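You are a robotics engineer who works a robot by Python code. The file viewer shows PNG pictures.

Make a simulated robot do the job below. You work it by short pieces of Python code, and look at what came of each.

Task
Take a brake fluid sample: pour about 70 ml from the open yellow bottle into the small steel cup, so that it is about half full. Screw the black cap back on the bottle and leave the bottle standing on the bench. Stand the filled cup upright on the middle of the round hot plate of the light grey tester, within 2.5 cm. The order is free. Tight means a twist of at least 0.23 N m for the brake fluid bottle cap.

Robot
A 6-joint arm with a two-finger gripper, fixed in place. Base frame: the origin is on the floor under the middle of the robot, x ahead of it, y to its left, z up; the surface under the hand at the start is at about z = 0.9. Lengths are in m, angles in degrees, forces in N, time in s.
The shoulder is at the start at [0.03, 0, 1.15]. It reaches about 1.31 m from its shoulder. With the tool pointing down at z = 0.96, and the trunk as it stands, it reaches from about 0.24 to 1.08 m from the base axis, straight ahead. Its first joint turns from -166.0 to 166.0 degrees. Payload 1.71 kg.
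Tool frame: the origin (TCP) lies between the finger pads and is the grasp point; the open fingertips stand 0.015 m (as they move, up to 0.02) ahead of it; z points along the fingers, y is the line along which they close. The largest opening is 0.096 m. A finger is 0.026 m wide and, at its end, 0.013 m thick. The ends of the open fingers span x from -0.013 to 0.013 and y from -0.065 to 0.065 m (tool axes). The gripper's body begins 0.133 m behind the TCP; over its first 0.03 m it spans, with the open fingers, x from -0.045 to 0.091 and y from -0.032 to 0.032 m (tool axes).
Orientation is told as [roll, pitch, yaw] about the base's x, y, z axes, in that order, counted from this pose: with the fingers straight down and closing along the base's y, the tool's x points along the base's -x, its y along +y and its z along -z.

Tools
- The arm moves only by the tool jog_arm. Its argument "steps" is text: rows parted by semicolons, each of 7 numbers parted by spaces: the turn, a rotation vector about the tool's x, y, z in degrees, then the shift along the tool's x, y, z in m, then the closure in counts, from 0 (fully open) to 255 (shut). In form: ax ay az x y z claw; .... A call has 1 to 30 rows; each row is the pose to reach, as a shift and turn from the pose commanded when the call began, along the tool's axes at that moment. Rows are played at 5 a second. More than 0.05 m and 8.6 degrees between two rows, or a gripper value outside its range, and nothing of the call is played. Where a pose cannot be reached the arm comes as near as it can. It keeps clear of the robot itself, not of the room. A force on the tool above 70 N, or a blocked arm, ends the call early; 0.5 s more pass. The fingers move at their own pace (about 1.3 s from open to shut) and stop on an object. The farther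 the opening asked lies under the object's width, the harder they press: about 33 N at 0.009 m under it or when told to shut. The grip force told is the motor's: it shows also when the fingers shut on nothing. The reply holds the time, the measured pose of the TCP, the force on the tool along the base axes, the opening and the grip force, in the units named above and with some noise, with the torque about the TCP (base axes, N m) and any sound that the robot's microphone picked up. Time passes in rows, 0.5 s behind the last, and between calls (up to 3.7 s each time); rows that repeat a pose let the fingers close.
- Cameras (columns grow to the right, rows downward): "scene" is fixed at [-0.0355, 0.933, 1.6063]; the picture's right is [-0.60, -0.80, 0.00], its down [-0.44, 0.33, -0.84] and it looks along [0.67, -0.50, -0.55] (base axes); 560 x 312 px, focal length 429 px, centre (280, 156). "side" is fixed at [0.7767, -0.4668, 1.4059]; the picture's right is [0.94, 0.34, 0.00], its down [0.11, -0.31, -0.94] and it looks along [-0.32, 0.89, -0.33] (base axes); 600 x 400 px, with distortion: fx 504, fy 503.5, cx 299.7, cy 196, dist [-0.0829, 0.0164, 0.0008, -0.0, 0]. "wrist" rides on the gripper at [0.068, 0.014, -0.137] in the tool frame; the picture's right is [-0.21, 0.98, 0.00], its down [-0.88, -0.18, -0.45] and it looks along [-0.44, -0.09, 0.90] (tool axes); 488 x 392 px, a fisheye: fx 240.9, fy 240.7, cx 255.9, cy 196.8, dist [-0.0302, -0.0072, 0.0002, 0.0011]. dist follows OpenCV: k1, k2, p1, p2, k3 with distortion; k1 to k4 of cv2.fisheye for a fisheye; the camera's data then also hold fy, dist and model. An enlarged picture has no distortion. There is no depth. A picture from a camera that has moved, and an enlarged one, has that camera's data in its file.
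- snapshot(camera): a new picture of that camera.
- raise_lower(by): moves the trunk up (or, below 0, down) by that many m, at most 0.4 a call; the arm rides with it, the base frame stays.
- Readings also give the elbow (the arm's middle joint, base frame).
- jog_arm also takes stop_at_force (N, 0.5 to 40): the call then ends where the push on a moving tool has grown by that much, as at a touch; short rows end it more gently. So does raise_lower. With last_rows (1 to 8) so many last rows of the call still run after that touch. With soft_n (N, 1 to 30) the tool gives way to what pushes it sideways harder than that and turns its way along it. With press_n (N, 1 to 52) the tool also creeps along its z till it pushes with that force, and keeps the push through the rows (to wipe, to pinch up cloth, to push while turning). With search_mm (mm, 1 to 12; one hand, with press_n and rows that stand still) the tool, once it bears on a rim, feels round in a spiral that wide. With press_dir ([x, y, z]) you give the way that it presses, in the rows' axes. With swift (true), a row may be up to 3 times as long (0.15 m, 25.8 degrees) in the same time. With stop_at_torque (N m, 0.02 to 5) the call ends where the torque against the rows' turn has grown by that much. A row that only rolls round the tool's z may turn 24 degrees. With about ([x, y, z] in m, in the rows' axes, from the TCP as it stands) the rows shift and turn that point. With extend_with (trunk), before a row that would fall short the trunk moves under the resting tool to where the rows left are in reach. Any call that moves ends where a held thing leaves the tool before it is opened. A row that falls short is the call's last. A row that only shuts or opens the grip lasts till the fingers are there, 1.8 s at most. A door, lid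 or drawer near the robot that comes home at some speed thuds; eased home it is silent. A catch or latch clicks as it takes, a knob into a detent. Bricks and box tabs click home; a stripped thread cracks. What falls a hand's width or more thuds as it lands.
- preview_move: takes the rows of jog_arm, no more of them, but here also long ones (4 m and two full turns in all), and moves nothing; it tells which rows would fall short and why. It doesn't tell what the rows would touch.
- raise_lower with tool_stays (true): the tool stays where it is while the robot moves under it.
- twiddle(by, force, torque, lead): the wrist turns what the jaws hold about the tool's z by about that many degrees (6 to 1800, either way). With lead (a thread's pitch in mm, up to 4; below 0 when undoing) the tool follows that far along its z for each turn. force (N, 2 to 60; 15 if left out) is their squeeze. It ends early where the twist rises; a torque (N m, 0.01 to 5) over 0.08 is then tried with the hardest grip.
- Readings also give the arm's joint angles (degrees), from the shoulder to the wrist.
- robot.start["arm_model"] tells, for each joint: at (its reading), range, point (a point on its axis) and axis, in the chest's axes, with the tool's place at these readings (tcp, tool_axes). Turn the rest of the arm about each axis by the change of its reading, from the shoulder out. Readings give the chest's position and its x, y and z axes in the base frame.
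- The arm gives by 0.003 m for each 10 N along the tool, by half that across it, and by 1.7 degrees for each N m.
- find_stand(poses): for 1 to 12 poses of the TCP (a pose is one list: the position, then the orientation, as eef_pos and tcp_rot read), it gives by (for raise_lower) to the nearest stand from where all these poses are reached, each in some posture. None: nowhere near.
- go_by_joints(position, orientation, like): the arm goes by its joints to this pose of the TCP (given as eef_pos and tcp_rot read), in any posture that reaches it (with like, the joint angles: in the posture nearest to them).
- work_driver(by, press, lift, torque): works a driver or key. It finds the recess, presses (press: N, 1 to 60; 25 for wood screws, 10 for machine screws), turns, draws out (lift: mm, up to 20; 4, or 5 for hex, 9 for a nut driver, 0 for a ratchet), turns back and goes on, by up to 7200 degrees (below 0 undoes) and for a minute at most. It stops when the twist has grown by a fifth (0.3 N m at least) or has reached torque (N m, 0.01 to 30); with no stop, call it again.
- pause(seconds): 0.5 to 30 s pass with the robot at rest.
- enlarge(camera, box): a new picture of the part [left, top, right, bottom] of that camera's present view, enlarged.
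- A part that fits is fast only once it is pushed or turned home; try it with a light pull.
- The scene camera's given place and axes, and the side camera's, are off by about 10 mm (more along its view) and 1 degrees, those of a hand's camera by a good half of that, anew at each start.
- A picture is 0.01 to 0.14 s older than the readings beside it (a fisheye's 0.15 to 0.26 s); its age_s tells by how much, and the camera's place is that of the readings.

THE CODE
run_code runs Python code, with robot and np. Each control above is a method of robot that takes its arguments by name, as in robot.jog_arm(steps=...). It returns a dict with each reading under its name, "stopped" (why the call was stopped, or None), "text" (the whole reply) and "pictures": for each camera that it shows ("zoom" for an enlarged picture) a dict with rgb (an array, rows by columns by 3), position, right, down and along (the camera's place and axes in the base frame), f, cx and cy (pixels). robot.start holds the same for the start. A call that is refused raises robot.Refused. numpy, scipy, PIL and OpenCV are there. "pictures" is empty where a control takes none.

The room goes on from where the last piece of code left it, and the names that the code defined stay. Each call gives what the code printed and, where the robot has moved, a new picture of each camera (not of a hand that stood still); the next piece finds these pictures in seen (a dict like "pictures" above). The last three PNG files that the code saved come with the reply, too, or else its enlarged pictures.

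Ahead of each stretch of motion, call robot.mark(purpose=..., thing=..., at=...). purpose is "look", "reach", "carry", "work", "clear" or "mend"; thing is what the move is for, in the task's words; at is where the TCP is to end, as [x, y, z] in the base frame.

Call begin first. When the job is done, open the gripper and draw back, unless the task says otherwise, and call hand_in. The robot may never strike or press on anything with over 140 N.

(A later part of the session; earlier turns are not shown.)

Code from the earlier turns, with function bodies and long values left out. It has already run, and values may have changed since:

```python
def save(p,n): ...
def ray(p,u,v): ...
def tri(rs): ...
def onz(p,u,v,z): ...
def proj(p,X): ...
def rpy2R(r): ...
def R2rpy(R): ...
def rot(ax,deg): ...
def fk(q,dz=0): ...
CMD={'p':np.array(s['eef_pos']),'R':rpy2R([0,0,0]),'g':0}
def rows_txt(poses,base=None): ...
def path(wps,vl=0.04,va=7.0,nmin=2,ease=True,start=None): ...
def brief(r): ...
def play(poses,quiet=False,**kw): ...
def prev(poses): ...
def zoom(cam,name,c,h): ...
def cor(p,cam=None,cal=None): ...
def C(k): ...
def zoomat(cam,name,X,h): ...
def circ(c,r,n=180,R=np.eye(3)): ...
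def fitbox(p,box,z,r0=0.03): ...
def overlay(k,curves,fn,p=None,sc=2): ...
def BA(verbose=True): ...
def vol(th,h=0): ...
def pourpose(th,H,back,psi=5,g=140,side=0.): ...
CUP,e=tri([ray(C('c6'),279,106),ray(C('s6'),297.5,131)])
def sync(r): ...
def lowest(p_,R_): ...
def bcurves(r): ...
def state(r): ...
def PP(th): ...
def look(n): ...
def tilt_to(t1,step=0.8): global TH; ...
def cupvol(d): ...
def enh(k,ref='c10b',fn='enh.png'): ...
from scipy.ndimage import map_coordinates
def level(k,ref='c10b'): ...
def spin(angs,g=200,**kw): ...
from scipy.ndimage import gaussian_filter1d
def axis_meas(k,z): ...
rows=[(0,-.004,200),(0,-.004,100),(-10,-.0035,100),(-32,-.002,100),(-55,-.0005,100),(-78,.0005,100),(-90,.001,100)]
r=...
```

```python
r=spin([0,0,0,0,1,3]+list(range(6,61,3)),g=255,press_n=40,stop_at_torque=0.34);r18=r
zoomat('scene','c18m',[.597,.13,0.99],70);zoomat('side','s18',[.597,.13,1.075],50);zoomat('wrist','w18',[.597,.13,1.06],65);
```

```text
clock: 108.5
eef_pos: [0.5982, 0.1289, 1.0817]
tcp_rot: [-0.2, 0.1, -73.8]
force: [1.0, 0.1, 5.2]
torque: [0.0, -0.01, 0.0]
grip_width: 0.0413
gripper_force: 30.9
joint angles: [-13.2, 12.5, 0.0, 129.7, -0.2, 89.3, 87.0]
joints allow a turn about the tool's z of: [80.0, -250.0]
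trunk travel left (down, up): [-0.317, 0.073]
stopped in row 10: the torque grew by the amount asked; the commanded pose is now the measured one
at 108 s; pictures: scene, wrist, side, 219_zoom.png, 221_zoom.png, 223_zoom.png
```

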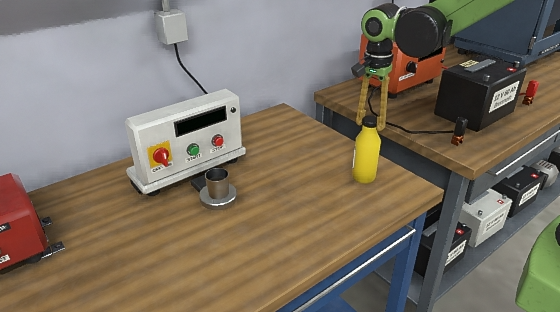

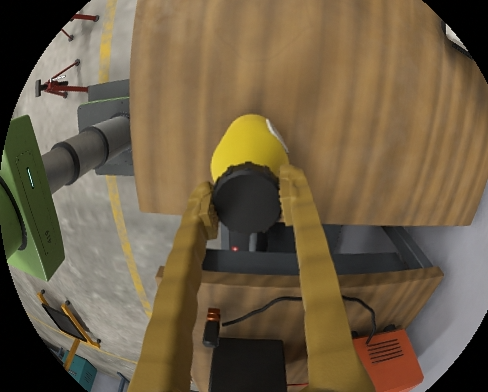

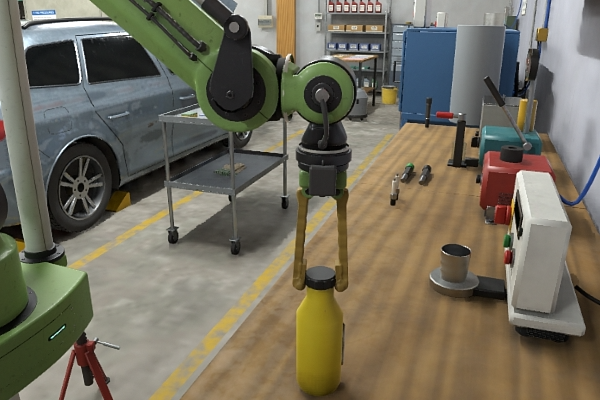

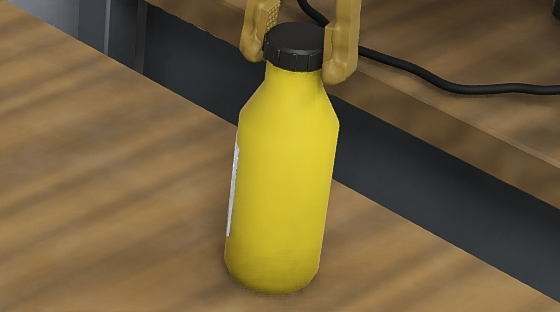

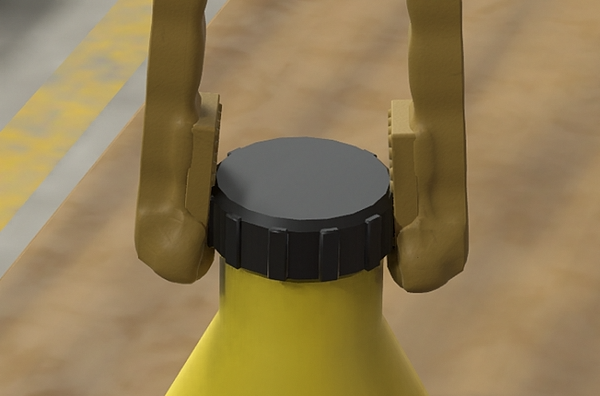

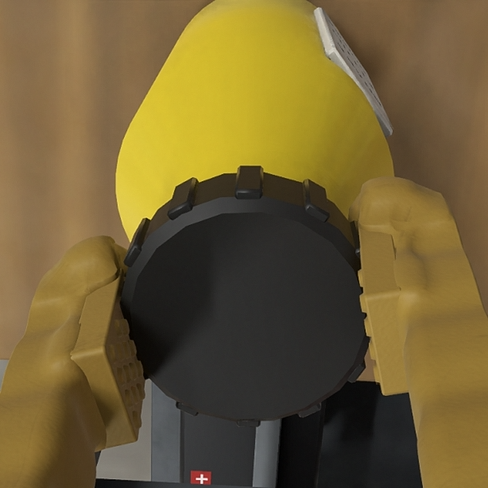

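```python
p0=CMD['p'].copy();R_=CMD['R'];pe=p0+[-0.03,-0.02,0.13]
robot.mark(purpose='clear',thing='black cap',at=pe.tolist())
ps=[(p0,R_,90)]+path([(p0+[0,0,0.045],R_,30),(pe,R_,0)],start=(p0,R_,90),vl=0.03)
r=play(ps)
zoomat('scene','c19',CUP-[0,0,0.03],47);zoomat('side','s19',[.597,.13,1.075],50);zoomat('side','s19c',CUP-[0,0,0.04],70);
```

```text
clock: 111.6
eef_pos: [0.5672, 0.1083, 1.2093]
tcp_rot: [-0.3, -0.2, -73.7]
force: [0.5, 0.8, -0.2]
torque: [-0.02, 0.0, -0.02]
grip_width: 0.0952
gripper_force: 0.2
joint angles: [-11.9, 0.3, 0.0, 112.8, -0.4, 89.4, 85.7]
joints allow a turn about the tool's z of: [80.0, -250.0]
trunk travel left (down, up): [-0.317, 0.073]
cmd [0.5682 0.1089 1.2117] [  0.    0.  -73.8]
at 112 s; pictures: scene, wrist, side, 227_zoom.png, 229_zoom.png, 231_zoom.png
```

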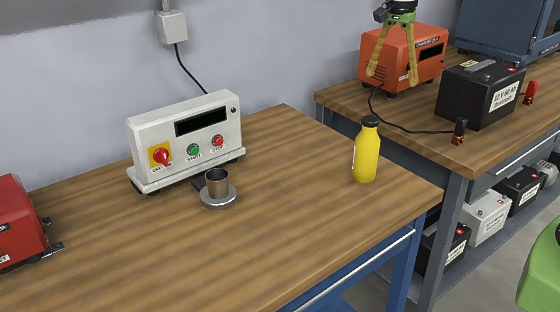

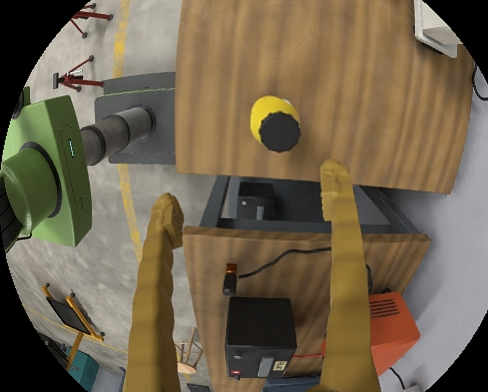

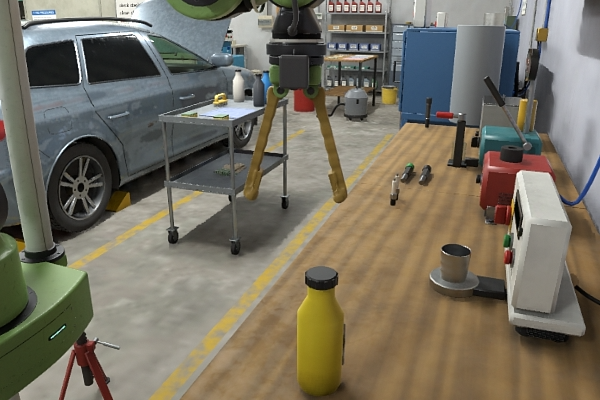

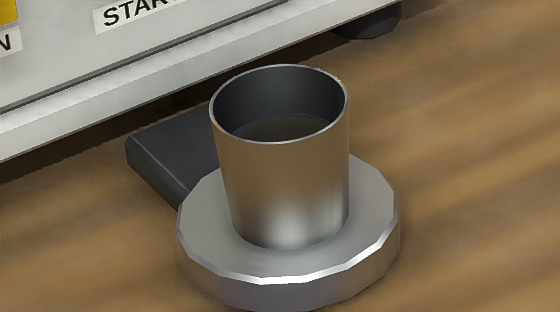

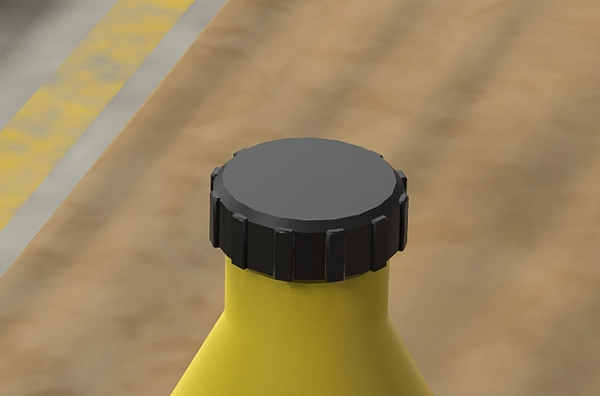

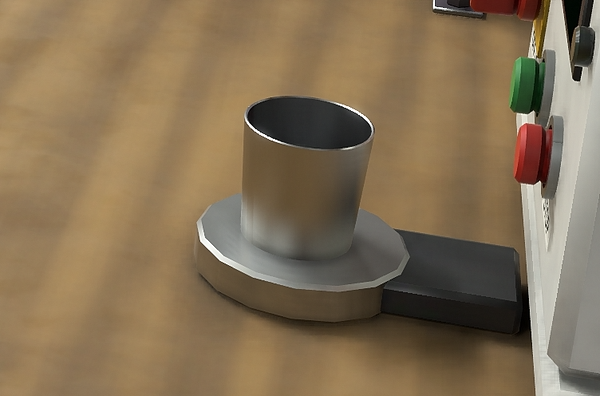

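Request:
hand_in()

```text
Handed in.
```

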